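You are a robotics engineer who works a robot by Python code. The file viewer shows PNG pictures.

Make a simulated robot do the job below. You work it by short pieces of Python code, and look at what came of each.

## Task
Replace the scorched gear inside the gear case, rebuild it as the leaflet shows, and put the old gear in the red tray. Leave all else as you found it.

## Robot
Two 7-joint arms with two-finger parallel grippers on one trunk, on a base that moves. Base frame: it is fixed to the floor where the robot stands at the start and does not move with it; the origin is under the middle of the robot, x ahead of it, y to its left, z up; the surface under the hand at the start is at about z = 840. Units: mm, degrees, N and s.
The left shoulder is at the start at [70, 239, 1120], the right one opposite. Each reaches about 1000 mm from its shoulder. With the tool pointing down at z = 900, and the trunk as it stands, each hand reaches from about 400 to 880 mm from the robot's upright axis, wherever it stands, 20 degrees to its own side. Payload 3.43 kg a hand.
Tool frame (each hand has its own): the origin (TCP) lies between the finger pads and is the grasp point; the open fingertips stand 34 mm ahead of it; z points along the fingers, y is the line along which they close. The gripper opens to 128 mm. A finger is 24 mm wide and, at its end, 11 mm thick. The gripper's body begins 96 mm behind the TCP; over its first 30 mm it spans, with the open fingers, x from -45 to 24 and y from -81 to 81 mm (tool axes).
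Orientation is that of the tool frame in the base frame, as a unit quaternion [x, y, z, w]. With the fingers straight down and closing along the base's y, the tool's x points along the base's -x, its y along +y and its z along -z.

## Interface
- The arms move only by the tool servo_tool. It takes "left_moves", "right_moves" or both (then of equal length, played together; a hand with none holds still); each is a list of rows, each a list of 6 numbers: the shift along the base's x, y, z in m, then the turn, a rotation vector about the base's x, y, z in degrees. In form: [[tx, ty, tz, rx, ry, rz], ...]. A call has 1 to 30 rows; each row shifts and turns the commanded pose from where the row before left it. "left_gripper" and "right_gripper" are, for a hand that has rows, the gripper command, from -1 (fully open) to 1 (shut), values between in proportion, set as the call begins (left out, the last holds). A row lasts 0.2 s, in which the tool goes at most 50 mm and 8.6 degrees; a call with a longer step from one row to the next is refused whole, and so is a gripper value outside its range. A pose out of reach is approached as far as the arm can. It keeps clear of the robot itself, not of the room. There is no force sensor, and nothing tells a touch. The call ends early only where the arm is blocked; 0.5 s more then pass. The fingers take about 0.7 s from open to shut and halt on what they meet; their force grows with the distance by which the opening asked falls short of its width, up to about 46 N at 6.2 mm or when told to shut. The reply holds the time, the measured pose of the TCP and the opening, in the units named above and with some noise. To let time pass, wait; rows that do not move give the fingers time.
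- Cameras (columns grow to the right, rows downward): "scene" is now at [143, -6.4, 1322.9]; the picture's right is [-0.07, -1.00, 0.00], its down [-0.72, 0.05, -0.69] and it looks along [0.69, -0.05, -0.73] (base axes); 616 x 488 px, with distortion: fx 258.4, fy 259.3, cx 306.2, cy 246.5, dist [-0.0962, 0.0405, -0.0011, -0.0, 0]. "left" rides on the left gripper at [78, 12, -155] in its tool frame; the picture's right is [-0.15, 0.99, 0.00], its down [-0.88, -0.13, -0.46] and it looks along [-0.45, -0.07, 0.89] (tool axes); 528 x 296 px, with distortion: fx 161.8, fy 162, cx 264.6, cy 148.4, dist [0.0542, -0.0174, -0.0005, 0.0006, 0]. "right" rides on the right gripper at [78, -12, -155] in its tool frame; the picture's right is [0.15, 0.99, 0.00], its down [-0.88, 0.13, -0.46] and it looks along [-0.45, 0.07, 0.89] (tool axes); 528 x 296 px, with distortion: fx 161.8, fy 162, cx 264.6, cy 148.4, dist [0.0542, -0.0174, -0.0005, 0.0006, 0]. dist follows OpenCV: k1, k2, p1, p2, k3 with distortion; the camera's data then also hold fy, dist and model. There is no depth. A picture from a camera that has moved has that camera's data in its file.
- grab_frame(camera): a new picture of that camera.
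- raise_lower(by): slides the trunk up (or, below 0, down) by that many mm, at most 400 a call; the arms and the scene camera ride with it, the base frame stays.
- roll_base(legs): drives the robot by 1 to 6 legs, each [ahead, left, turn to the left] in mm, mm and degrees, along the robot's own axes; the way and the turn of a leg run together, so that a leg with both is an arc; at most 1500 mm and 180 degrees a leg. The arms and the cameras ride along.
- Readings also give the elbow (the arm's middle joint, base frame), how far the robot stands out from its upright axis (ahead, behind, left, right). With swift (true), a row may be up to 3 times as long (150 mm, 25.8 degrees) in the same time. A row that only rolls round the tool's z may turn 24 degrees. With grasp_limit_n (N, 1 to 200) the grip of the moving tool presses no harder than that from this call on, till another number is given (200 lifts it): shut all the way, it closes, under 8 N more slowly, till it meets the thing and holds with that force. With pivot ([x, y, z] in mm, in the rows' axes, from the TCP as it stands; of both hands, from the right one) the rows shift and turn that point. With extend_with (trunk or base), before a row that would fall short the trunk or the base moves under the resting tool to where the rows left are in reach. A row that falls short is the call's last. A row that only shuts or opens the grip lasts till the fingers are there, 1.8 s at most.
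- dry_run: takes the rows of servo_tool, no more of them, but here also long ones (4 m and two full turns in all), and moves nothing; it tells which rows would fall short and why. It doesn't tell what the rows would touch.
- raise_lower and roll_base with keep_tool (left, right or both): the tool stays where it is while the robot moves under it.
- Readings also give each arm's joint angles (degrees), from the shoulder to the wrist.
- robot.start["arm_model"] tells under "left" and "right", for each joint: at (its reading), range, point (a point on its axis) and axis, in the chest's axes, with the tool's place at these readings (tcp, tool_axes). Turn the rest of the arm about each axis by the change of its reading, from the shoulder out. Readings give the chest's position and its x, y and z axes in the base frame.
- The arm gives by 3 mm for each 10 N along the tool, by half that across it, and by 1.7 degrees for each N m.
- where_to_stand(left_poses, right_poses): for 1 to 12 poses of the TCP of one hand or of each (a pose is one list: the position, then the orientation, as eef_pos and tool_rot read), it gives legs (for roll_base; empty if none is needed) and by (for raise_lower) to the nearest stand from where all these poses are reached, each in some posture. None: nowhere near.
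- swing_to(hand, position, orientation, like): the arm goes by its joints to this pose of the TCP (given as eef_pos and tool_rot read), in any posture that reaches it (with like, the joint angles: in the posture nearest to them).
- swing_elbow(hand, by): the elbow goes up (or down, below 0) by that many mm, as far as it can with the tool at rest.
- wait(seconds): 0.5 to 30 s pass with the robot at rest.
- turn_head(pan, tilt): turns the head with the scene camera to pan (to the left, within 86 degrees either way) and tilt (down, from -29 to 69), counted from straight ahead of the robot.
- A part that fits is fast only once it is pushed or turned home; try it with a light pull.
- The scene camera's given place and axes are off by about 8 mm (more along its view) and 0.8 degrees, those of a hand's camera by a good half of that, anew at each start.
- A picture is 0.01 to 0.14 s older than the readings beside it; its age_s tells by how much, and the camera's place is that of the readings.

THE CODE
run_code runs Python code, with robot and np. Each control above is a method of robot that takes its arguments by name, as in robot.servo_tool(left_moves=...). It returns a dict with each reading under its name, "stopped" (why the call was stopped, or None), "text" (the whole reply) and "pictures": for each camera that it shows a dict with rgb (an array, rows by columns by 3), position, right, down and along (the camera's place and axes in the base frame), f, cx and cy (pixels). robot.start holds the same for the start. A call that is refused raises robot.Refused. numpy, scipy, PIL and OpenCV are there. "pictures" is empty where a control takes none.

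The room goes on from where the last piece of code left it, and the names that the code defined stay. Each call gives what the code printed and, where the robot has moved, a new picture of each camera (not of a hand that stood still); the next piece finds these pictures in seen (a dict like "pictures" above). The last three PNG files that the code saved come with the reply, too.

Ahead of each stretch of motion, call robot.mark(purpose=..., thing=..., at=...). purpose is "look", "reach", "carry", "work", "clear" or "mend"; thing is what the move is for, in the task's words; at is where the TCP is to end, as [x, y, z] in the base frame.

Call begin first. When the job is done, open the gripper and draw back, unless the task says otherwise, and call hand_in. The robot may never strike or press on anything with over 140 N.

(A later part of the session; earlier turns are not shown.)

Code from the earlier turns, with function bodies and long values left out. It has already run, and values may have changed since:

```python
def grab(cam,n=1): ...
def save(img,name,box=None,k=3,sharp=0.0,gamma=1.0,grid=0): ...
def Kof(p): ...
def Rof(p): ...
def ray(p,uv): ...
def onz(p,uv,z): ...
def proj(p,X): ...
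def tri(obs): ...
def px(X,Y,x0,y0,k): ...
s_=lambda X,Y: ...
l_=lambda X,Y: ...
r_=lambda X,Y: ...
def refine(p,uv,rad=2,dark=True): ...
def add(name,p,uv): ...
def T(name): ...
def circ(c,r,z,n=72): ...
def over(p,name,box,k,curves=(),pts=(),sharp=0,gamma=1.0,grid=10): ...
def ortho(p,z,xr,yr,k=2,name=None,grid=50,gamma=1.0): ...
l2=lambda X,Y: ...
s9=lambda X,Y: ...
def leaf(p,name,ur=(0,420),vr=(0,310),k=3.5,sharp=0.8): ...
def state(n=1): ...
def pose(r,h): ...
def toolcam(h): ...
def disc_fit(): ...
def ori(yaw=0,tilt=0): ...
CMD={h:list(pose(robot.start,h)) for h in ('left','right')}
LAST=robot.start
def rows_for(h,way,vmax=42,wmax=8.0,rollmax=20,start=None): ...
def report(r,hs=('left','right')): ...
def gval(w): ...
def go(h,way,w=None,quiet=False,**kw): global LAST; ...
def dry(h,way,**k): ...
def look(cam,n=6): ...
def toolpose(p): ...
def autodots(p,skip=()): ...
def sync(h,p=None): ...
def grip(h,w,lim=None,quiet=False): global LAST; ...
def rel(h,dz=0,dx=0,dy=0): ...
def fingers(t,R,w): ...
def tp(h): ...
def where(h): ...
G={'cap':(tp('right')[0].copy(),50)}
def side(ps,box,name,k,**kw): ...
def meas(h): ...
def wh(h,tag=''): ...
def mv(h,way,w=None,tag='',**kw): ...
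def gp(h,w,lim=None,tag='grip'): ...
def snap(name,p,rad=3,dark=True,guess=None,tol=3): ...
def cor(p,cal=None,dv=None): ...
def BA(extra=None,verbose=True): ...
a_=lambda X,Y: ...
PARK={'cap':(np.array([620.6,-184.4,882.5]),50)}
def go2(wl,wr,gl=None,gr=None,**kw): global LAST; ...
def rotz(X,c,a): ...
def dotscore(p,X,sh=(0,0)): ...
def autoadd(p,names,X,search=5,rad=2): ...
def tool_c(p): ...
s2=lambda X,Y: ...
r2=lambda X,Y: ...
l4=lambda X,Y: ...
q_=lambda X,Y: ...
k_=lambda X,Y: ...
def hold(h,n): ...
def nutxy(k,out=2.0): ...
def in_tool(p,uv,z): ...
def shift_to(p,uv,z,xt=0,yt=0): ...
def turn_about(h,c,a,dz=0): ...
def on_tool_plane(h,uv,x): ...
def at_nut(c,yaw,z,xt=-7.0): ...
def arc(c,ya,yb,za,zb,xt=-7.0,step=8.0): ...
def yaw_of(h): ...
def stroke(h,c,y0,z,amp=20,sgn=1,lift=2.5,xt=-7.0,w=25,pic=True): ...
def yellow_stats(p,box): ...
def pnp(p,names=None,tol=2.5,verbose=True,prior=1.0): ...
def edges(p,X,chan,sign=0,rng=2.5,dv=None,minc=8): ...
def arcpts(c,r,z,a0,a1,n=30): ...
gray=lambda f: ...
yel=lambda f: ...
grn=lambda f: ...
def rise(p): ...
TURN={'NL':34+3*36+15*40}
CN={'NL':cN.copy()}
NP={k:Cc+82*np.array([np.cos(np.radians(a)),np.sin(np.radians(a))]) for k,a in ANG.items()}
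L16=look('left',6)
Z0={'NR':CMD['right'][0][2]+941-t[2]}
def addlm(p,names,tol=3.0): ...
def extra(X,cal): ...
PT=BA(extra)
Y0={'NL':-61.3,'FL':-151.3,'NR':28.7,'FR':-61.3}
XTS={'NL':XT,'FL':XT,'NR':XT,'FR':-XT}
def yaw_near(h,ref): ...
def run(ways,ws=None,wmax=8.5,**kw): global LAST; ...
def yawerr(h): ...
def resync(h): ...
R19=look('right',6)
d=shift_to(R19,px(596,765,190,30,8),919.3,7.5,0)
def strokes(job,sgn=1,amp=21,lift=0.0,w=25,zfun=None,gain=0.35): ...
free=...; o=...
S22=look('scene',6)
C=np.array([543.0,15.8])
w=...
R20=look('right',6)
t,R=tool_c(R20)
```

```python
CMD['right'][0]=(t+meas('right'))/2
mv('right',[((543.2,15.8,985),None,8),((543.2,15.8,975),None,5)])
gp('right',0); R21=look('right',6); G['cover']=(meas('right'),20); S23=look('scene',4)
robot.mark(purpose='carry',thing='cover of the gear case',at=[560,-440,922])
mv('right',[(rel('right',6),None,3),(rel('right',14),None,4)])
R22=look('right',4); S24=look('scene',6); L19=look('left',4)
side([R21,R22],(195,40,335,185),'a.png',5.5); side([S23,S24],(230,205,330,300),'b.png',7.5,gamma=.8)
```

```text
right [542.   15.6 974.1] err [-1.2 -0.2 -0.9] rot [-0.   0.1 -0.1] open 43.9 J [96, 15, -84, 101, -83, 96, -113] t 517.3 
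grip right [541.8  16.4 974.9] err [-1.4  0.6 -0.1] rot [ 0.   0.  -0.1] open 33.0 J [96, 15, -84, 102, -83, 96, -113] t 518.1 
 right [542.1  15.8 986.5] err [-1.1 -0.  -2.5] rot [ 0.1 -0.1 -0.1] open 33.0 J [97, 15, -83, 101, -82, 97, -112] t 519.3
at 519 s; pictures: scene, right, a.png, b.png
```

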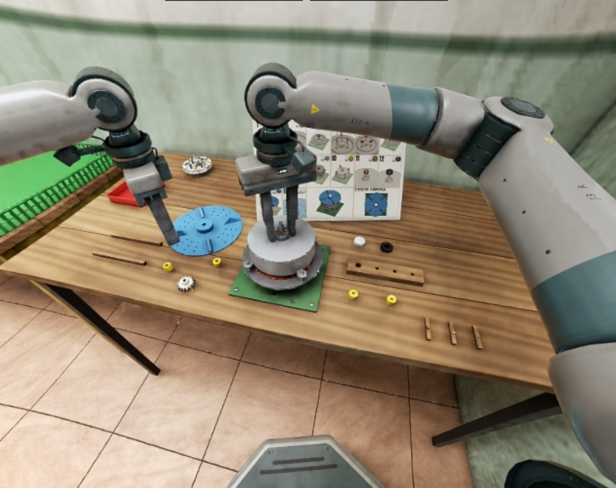

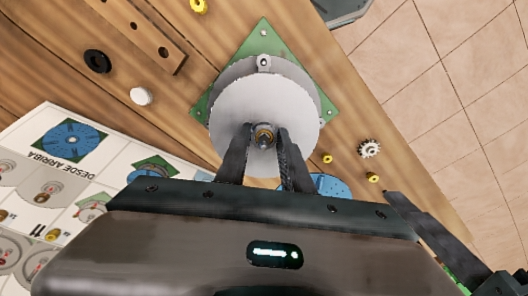

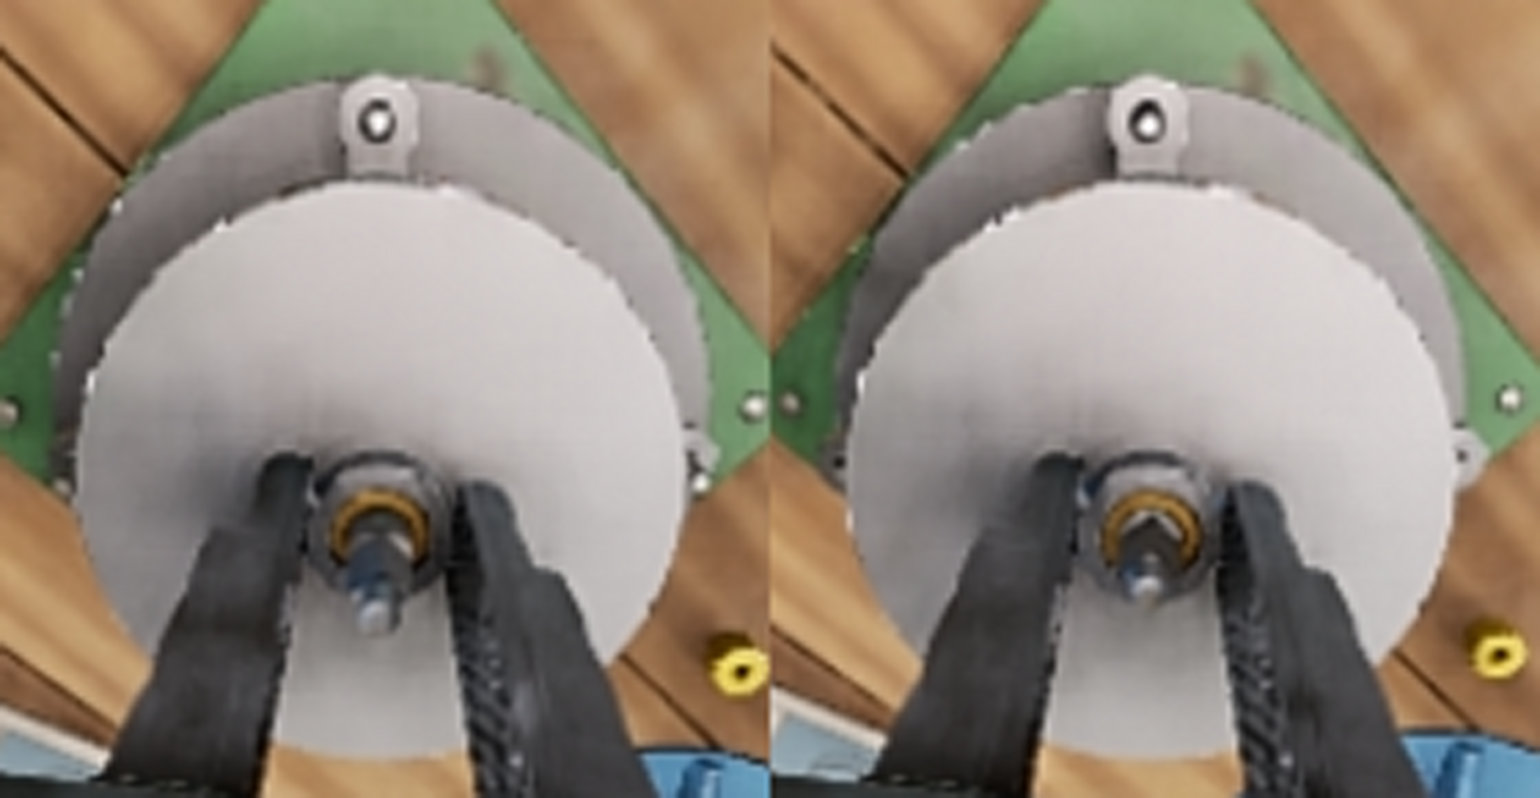

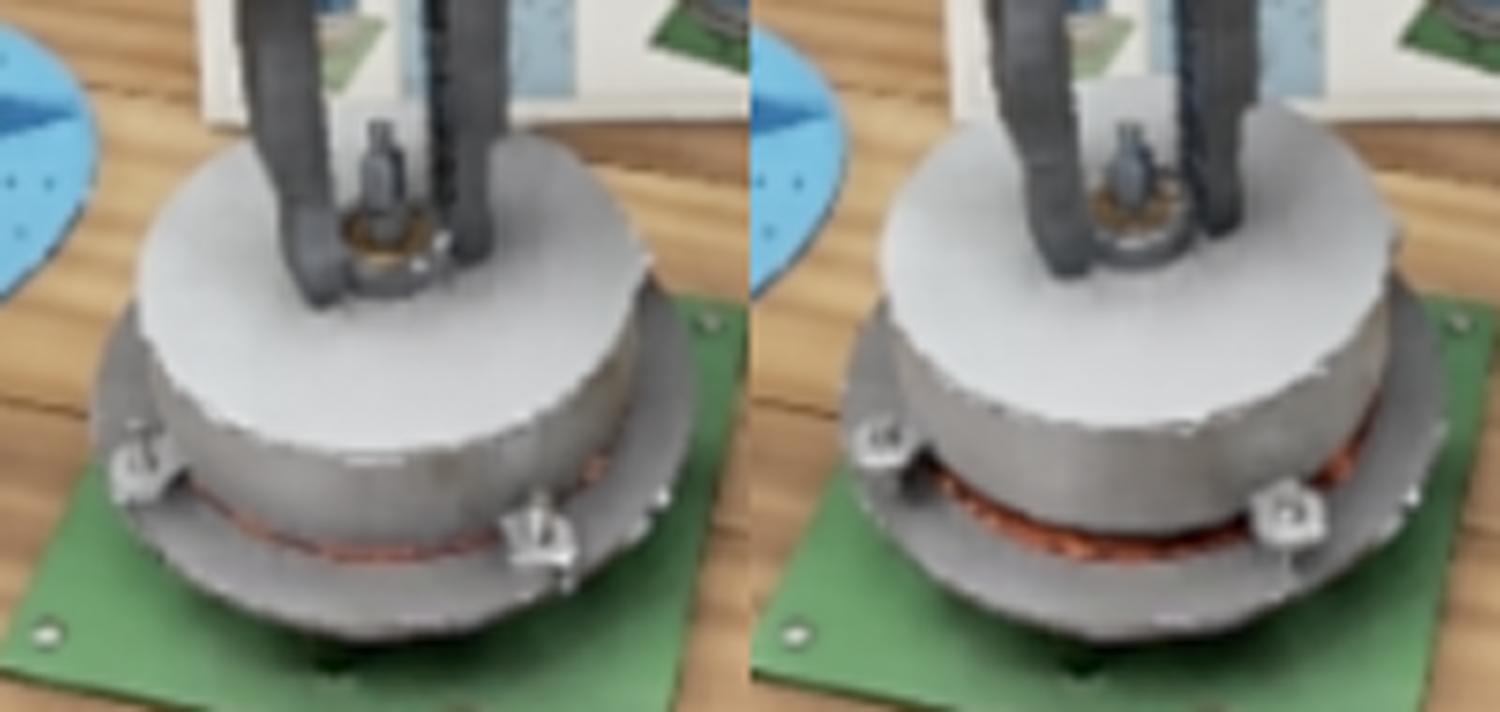

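```python
mv('right',[(rel('right',25),None,8),(rel('right',55),None,15),(rel('right',102),None,24),((552,-110,1090),None),((560,-330,1050),None),((560,-440,985),None),((560,-450,938),None,24),((560,-450,922),None,4)])
R23=look('right',6); S25=look('scene',8); L20=look('left',6)
save(S25,'a.png',(230,205,330,300),12,gamma=.6,grid=10)
side([R22,R23],(195,40,335,185),'b.png',5.5)
```

```text
right [ 560.1 -452.   920.5] err [ 0.1 -2.  -1.5] rot [ 0.1  0.  -0.1] open 33.0 J [94, 67, -90, 103, -88, 93, -164] t 526.2
at 526 s; pictures: scene, right, a.png, b.png
```

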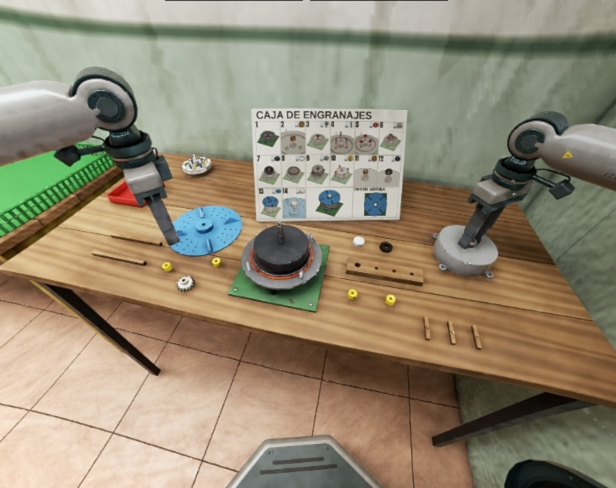

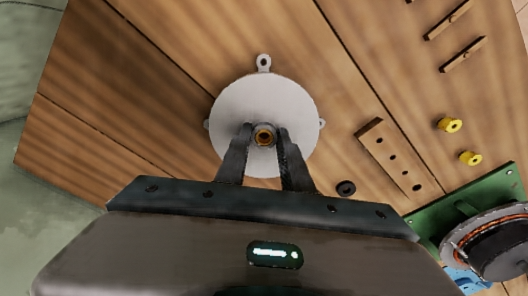

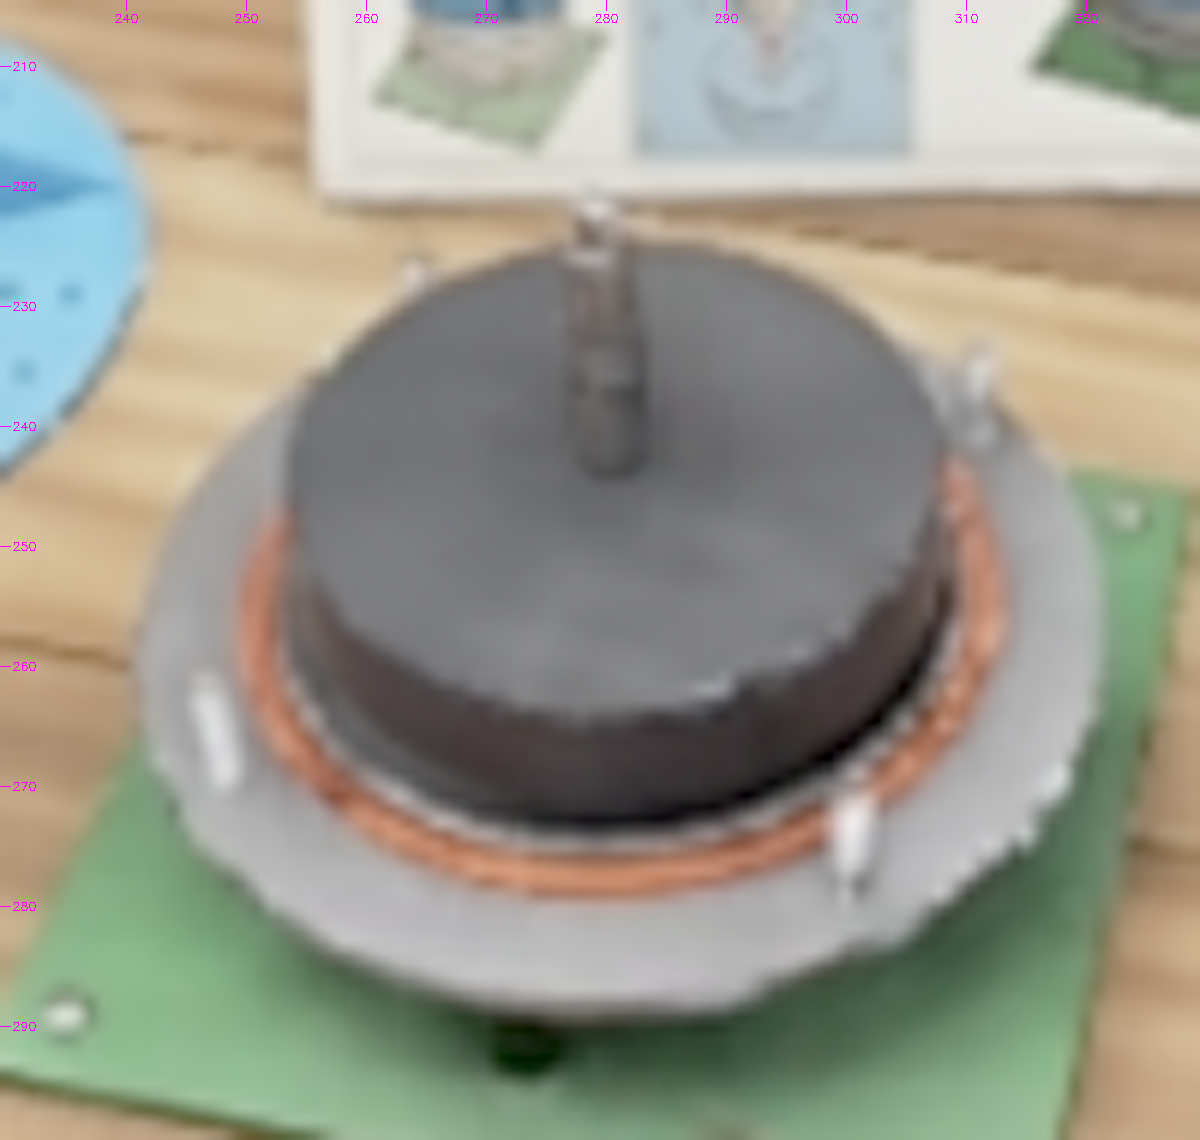

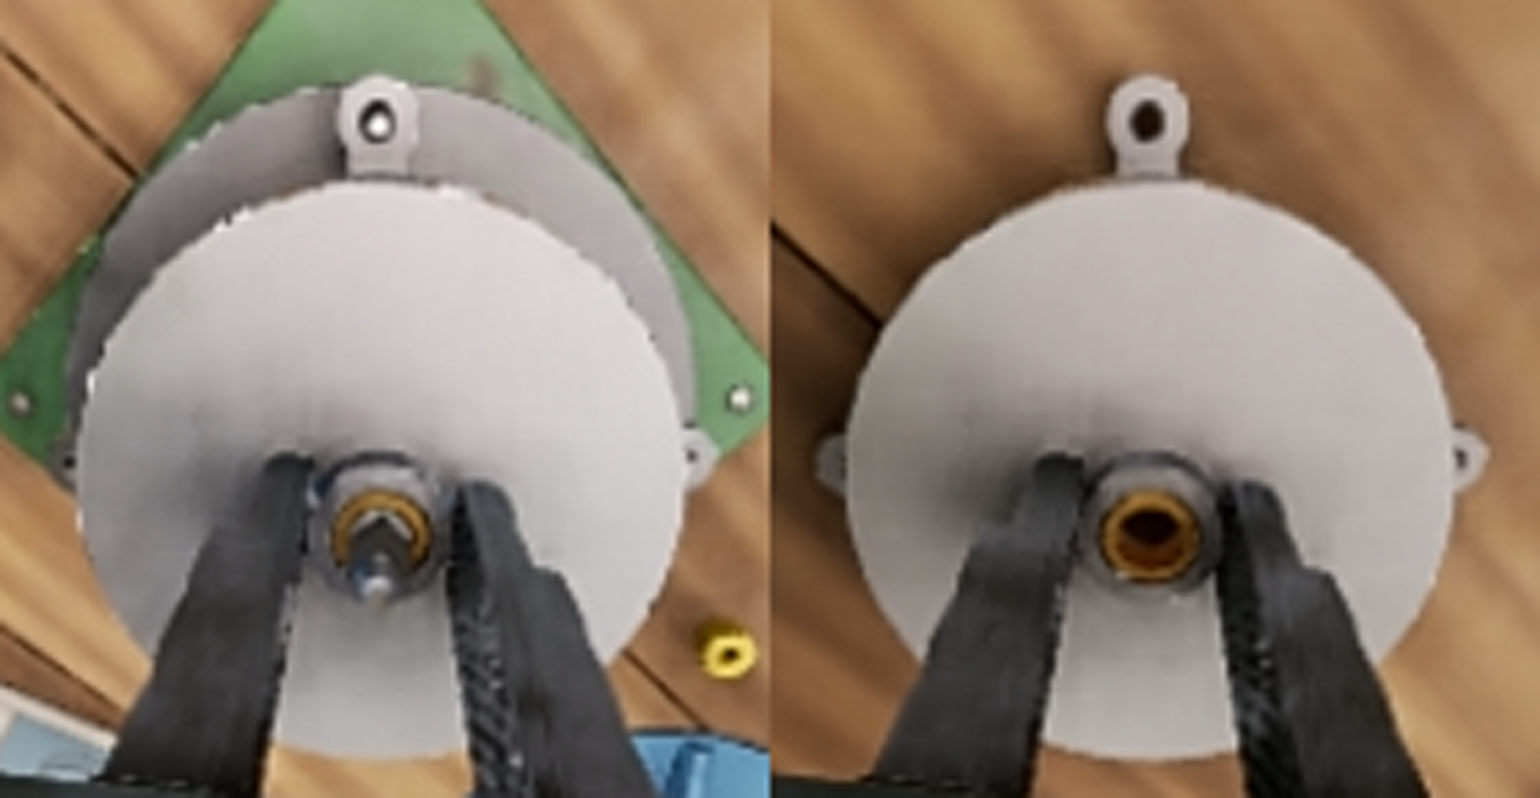

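```python
mv('right',[(rel('right',-2.5),None)])
Ra_=look('right',4); PARK['cover']=(meas('right'),20)
robot.mark(purpose='clear',thing='cover of the gear case',at=[560,-450,960])
gp('right',46); Rb_=look('right',4); RcoverPark=Rb_; resync('right')
robot.mark(purpose='reach',thing='black drum of the gear case',at=[C[0],C[1],971])
mv('right',[(rel('right',36),None,18),((555,-300,1010),None),((546,-60,1040),None),((C[0],C[1],1036),None),((C[0],C[1],1000),None,18)],w=40)
R24=look('right',6); pnp(R24,['h0','h1','h2','sNR','sNL','sFR']); t,R=tool_c(R24); print(t)
cur=[circ(C,58,932,200),circ(C,6,932),circ(C,6,960),circ(C,3,990),circ(C,69,893,200),fingers(t,R,40)]
over(R24,'a.png',(190,40,340,190),7,cur,[PT[k] for k in ('sNR','sNL','nutNR','nutFR','nutNL')],gamma=.6)
over(S25,'b.png',(240,210,325,290),12,cur[:5],gamma=.6)
side([Ra_,Rb_],(195,40,335,185),'c.png',5)
```

```text
right [ 560.  -450.2  919.3] err [ 0.  -0.2 -0.2] rot [ 0.1  0.  -0.1] open 33.0 J [94, 67, -90, 103, -88, 93, -164] t 526.7 
grip right [ 558.8 -450.6  918.9] err [-1.2 -0.6 -0.6] rot [ 0.1  0.1 -0.1] open 46.2 J [94, 67, -90, 103, -88, 93, -164] t 527.2 
 right [ 542.6   16.5 1000.6] err [-0.4  0.7  0.6] rot [-0.1 -0.1 -0.1] open 39.9 J [103, 15, -89, 100, -77, 92, -114] t 531.7 
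['h0', 'h1', 'sNR', 'sNL', 'sFR'] dv [ 0.39 -0.02  0.2  -0.02 -0.01 -0.  ] res 1.2373306324638804
[ 543.2    16.87 1000.95]
at 532 s; pictures: scene, right, a.png, b.png, c.png
```

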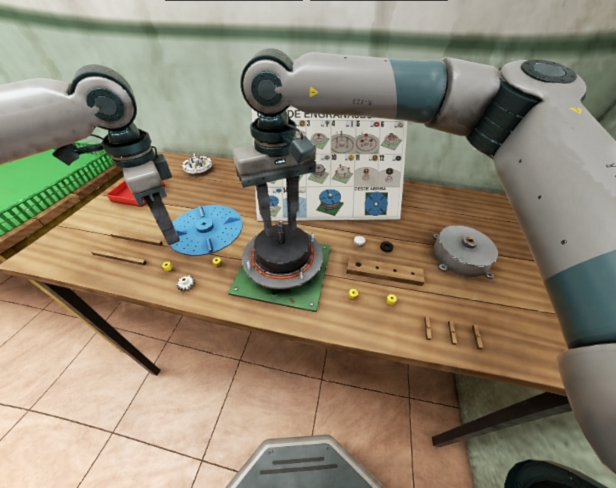

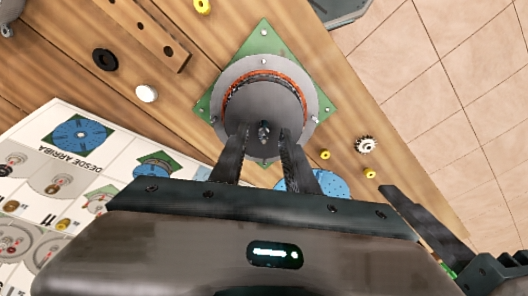

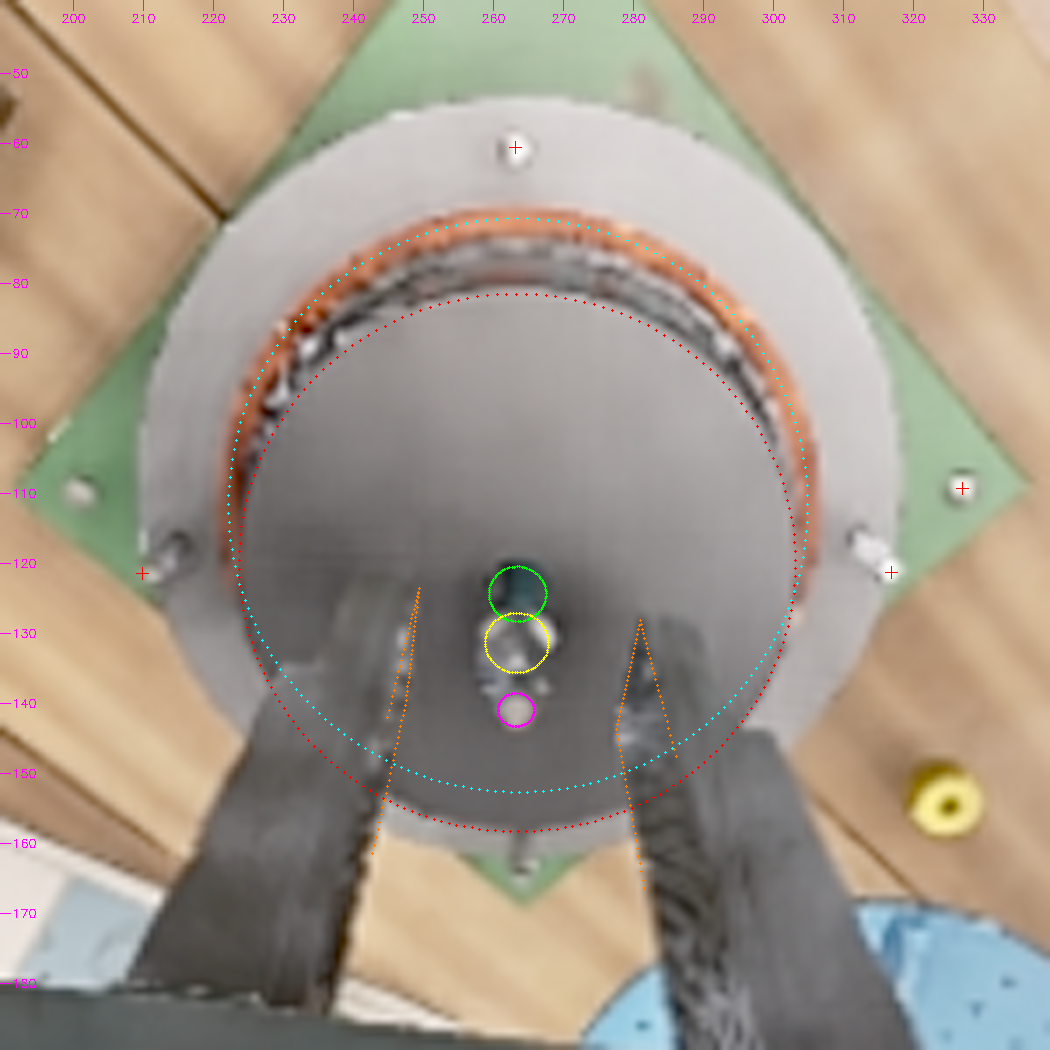

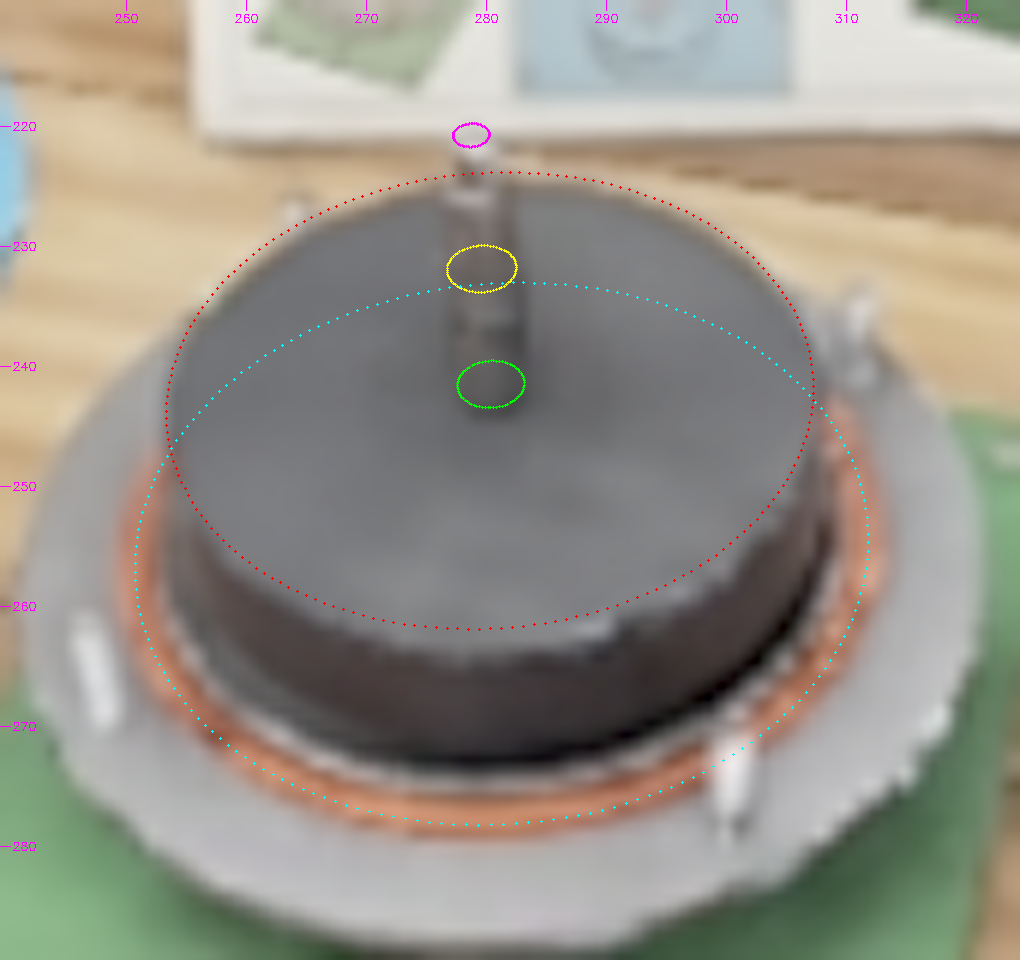

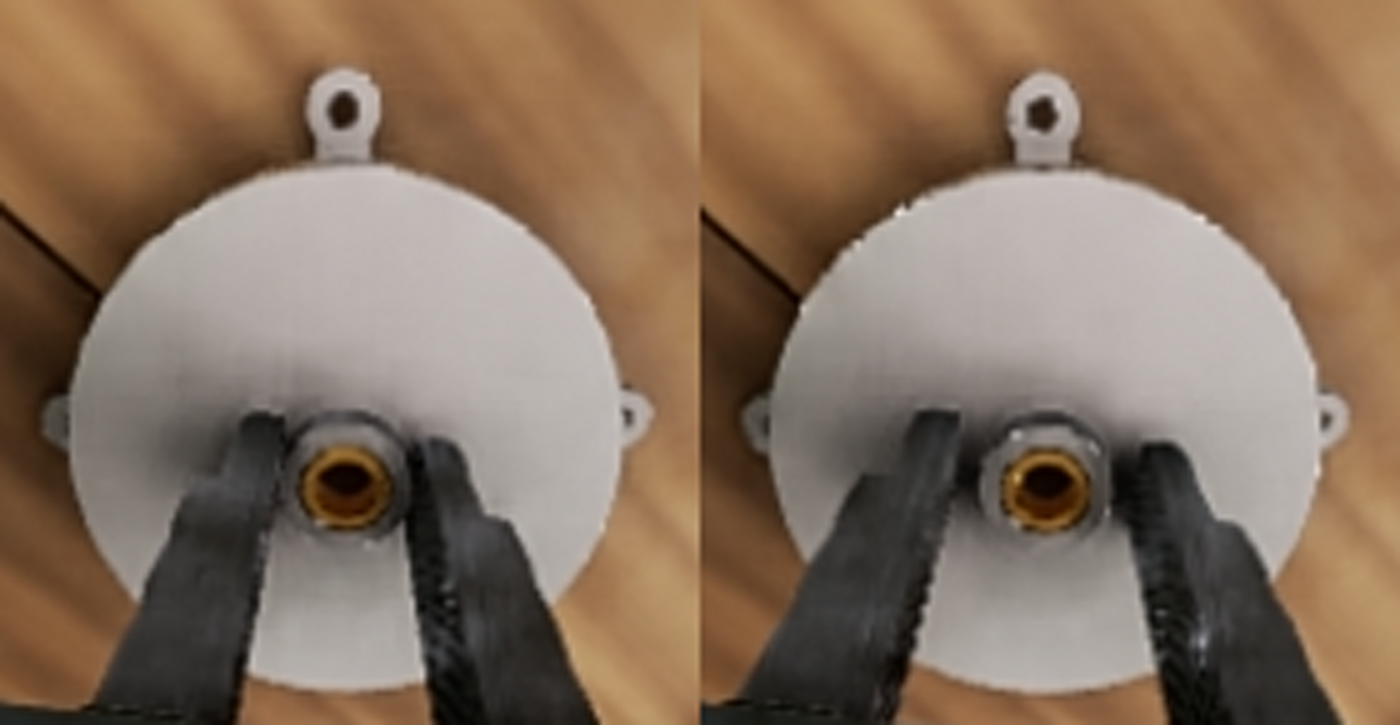

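```python
CMD['right'][0]=(t+meas('right'))/2
mv('right',[((543.2,15.6,982),None,10),((543.2,15.6,970),None,6)],w=26)
Ra_=look('right',4)
gp('right',0); R25=look('right',6); G['drum']=(meas('right'),20); S26=look('scene',4); L21=look('left',4)
robot.mark(purpose='carry',thing='black drum of the gear case',at=[560,-200,1030])
mv('right',[(rel('right',6),None,3),(rel('right',18),None,4)])
R26=look('right',4); S27=look('scene',6); L22=look('left',4)
side([Ra_,R25,R26],(205,50,325,180),'a.png',4.3,gamma=.6); side([S26,S27],(230,205,330,300),'b.png',7.5,gamma=.6)
```

```text
right [542.9  14.2 969.4] err [-0.3 -1.4 -0.6] rot [-0.1 -0.1 -0.1] open 25.8 J [101, 15, -90, 102, -80, 90, -114] t 532.9 
grip right [543.1  14.3 969.6] err [-0.1 -1.3 -0.4] rot [-0.2 -0.2 -0.1] open 13.2 J [101, 15, -90, 102, -80, 90, -114] t 533.5 
 right [543.2  14.7 986.2] err [-0.  -0.9 -1.8] rot [-0.2 -0.  -0.1] open 13.2 J [102, 15, -89, 101, -78, 92, -114] t 535.0
at 535 s; pictures: scene, right, a.png, b.png
```

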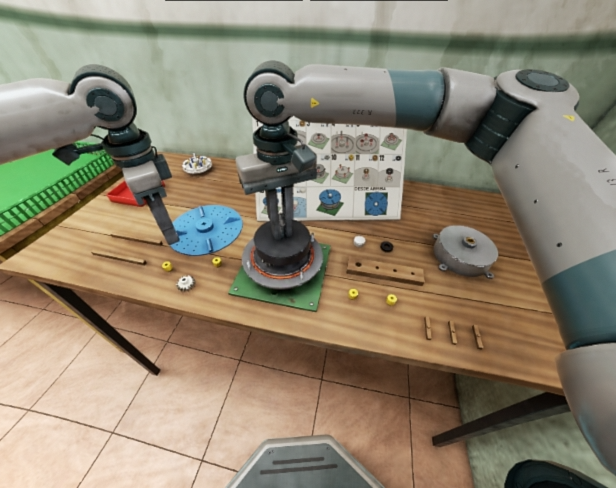

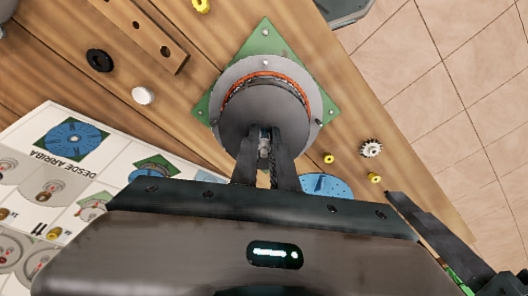

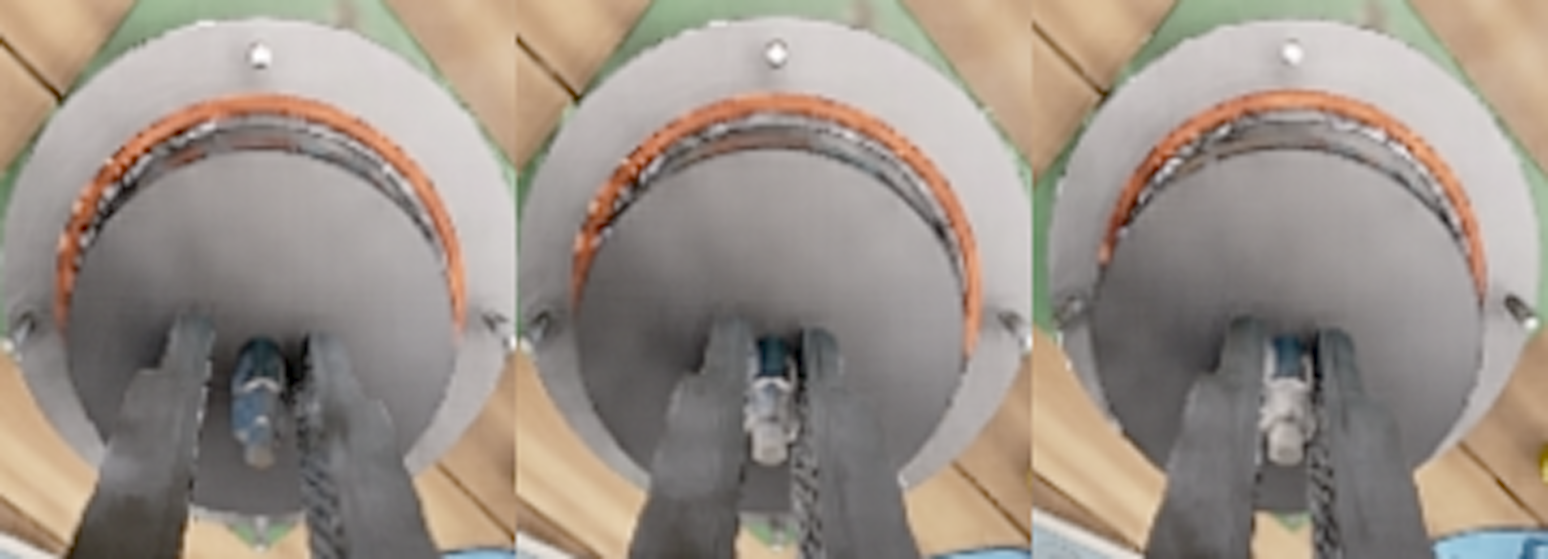

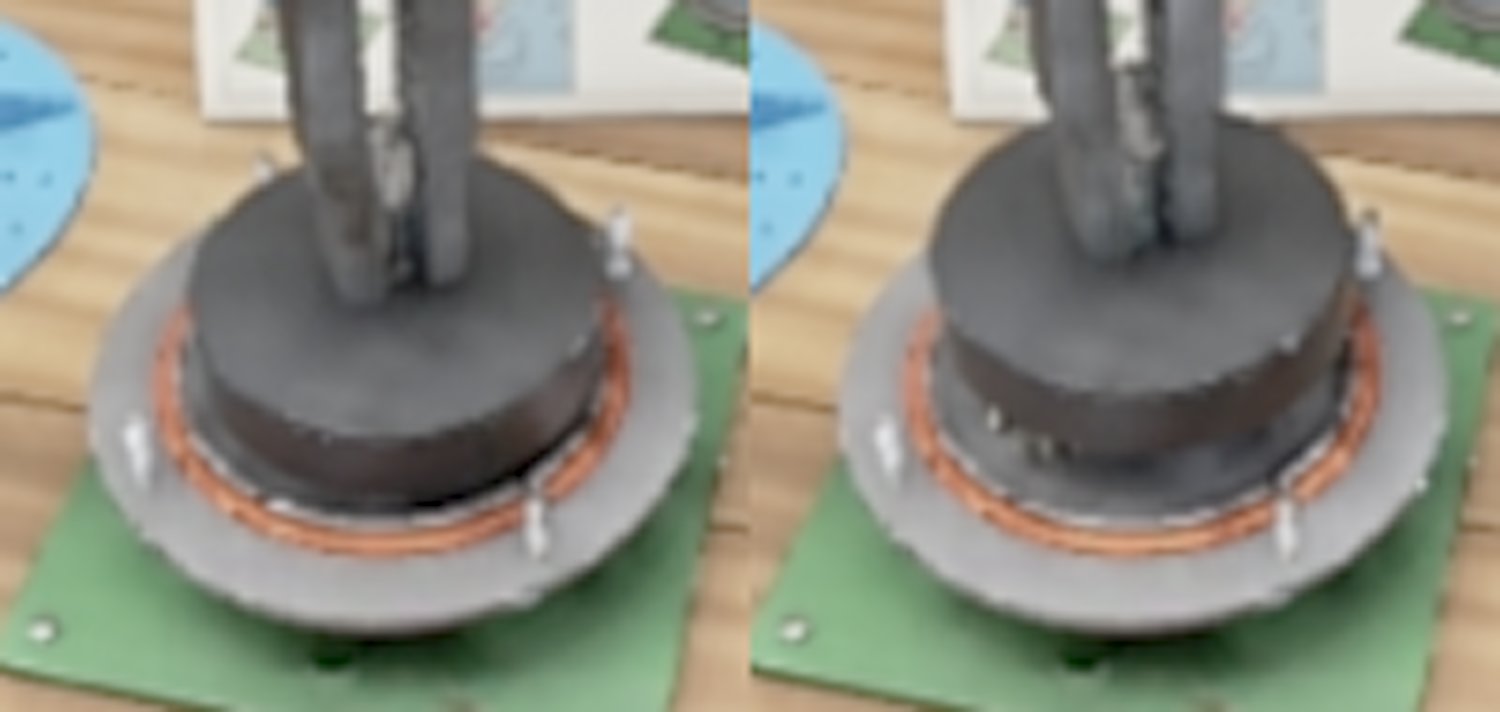

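```python
mv('right',[(rel('right',20),None,7),(rel('right',45),None,13),((550,-90,1030),None),((555,-200,1020),None)])
S28=look('scene',10); R27=look('right',8); L23=look('left',6)
save(S28,'a.png',(240,215,325,295),15,gamma=.8,grid=10,sharp=.4)
save(R27,'b.png',(320,110,450,210),10,gamma=.8,grid=10,sharp=.4)
```

```text
right [ 555.7 -202.7 1017.4] err [ 0.7 -2.7 -2.6] rot [-0.2 -0.  -0.1] open 13.2 J [104, 42, -88, 110, -76, 97, -131] t 537.8
at 538 s; pictures: scene, right, a.png, b.png
```

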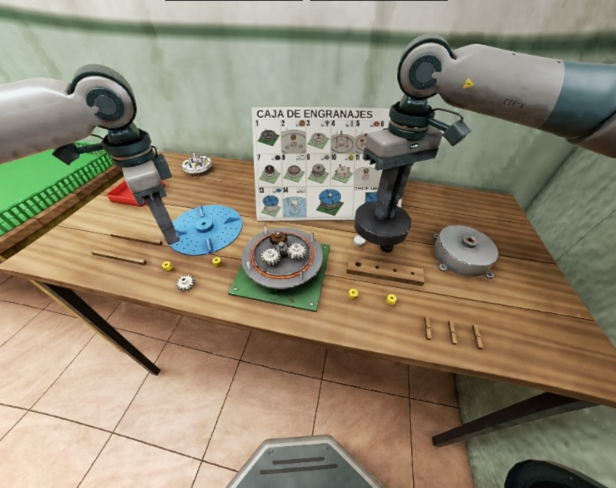

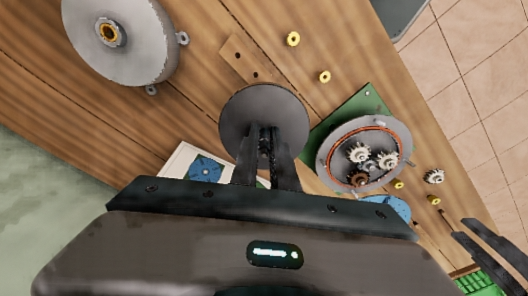

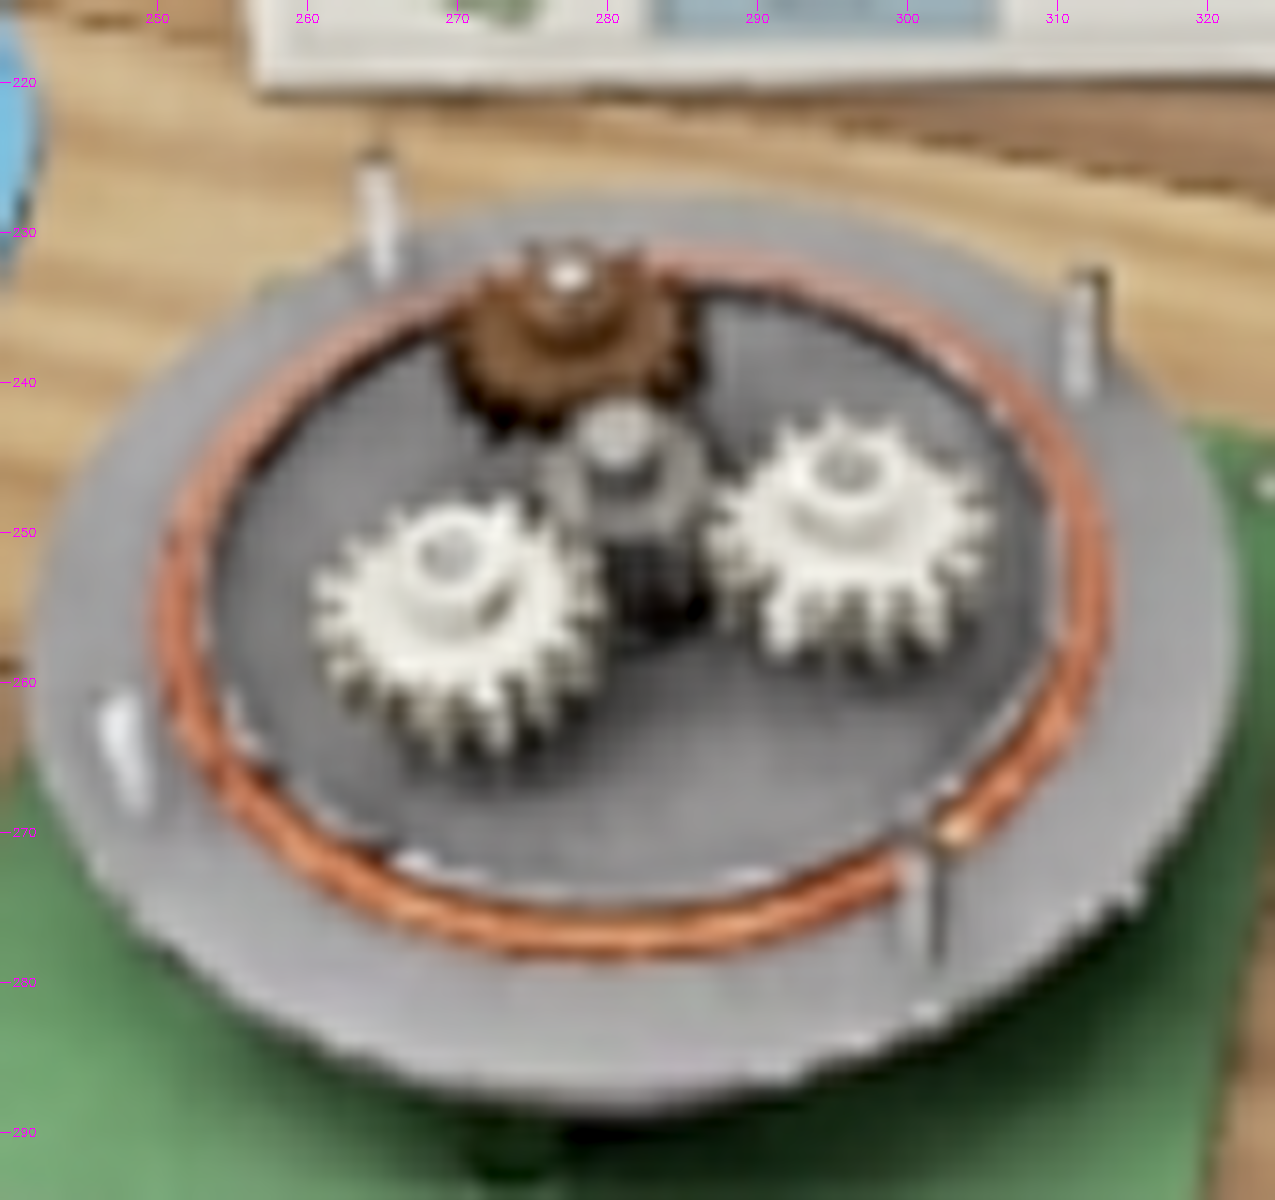

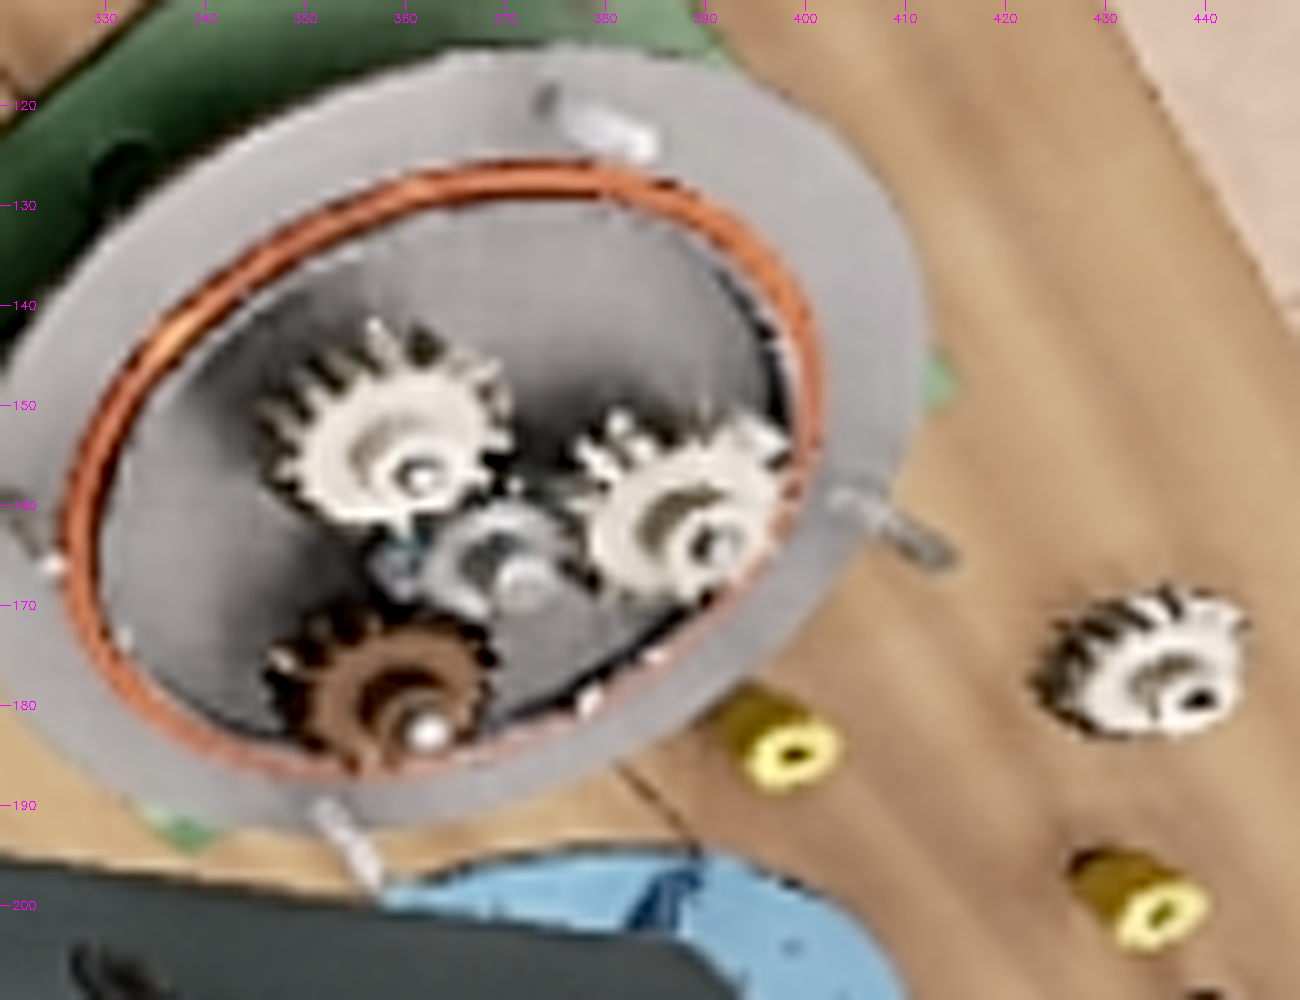

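```python
a_=lambda X,Y:px(X,Y,240,215,15); b_=lambda X,Y:px(X,Y,320,110,10)
for n,(u,v) in {'pF':((567,274),(427,732)),'pL':((447,555),(715,545)),'pR':((847,470),(420,476)),'sun':((617,432),(521,585))}.items():
    add(n,S28,a_(*u)); add(n,R27,b_(*v))
addlm(S28,['sNR','sNL','h0','h1','h2','h3']); addlm(R27,['sNR','h2','h3']); add('gear',R27,b_(1196,700))
PT=BA(extra)
for n in ('pF','pL','pR','sun','gear','pin'): 
    v=PT[n][:2]-C; print(n,PT[n],T(n)[1],np.linalg.norm(v).round(1),np.degrees(np.arctan2(v[1],v[0])).round(1))
cur=[]
for n in ('pF','pL','pR'): cur+=[np.concatenate([circ(PT[n],9,PT[n][2],30),circ(PT[n],9,PT[n][2]-8,30)]),np.concatenate([circ(PT[n],22.5,PT[n][2]-8,50),circ(PT[n],22.5,PT[n][2]-20,50)])]
over(S28,'a.png',(255,225,312,272),22,cur,gamma=.8)
g=PT['gear']; cur=[circ(g,9,g[2]),circ(g,9,g[2]-8),circ(g,22.5,g[2]-8),circ(g,22.5,840.7),circ(g,3.5,g[2])]
over(L16,'b.png',(238,38,295,98),17,cur,sharp=.4,gamma=1.6)
over(R27,'c.png',(418,163,450,188),32,cur)
```

```text
rms 0.5580004945886756 {'scene': array([-0.46,  1.55,  3.21,  0.9 ,  0.39, -0.82]), 'left': array([-2.82, -5.47,  3.36, -0.09,  0.08,  0.05]), 'right': array([ 0.3 ,  1.86, -4.11, -0.21,  0.33, -0.22])}
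pF [575.42  24.09 925.4 ] [array([-0., -0.]), array([-0., -0.])] 33.5 14.3
pL [519.81  40.22 923.29] [array([0.1, 0.2]), array([0.1, 0.2])] 33.7 133.5
pR [533.66 -16.28 923.75] [array([-0., -0.]), array([-0., -0.])] 33.4 -106.2
sun [542.55  16.41 923.78] [array([0.1, 0.1]), array([0.1, 0.2])] 0.8 126.8
gear [505.65 239.68 859.46] [array([-0.2,  0.1]), array([-0.1,  0. ]), array([0.1, 0.1]), array([ 0.1, -0.3]), array([0., 0.]), array([ 0.1, -0. ]), array([-0.2, -0. ]), array([ 0. , -0.2]), array([0.1, 0.1]), array([0. , 0.1])] 227.0 99.5
pin [543.01  15.16 990.04] [array([-0.1, -0.2]), array([-0.1, -0.3]), array([-0.1, -0.2]), array([ 0.2, -0.1])] 0.6 -89.4
at 538 s; pictures: a.png, b.png, c.png
```

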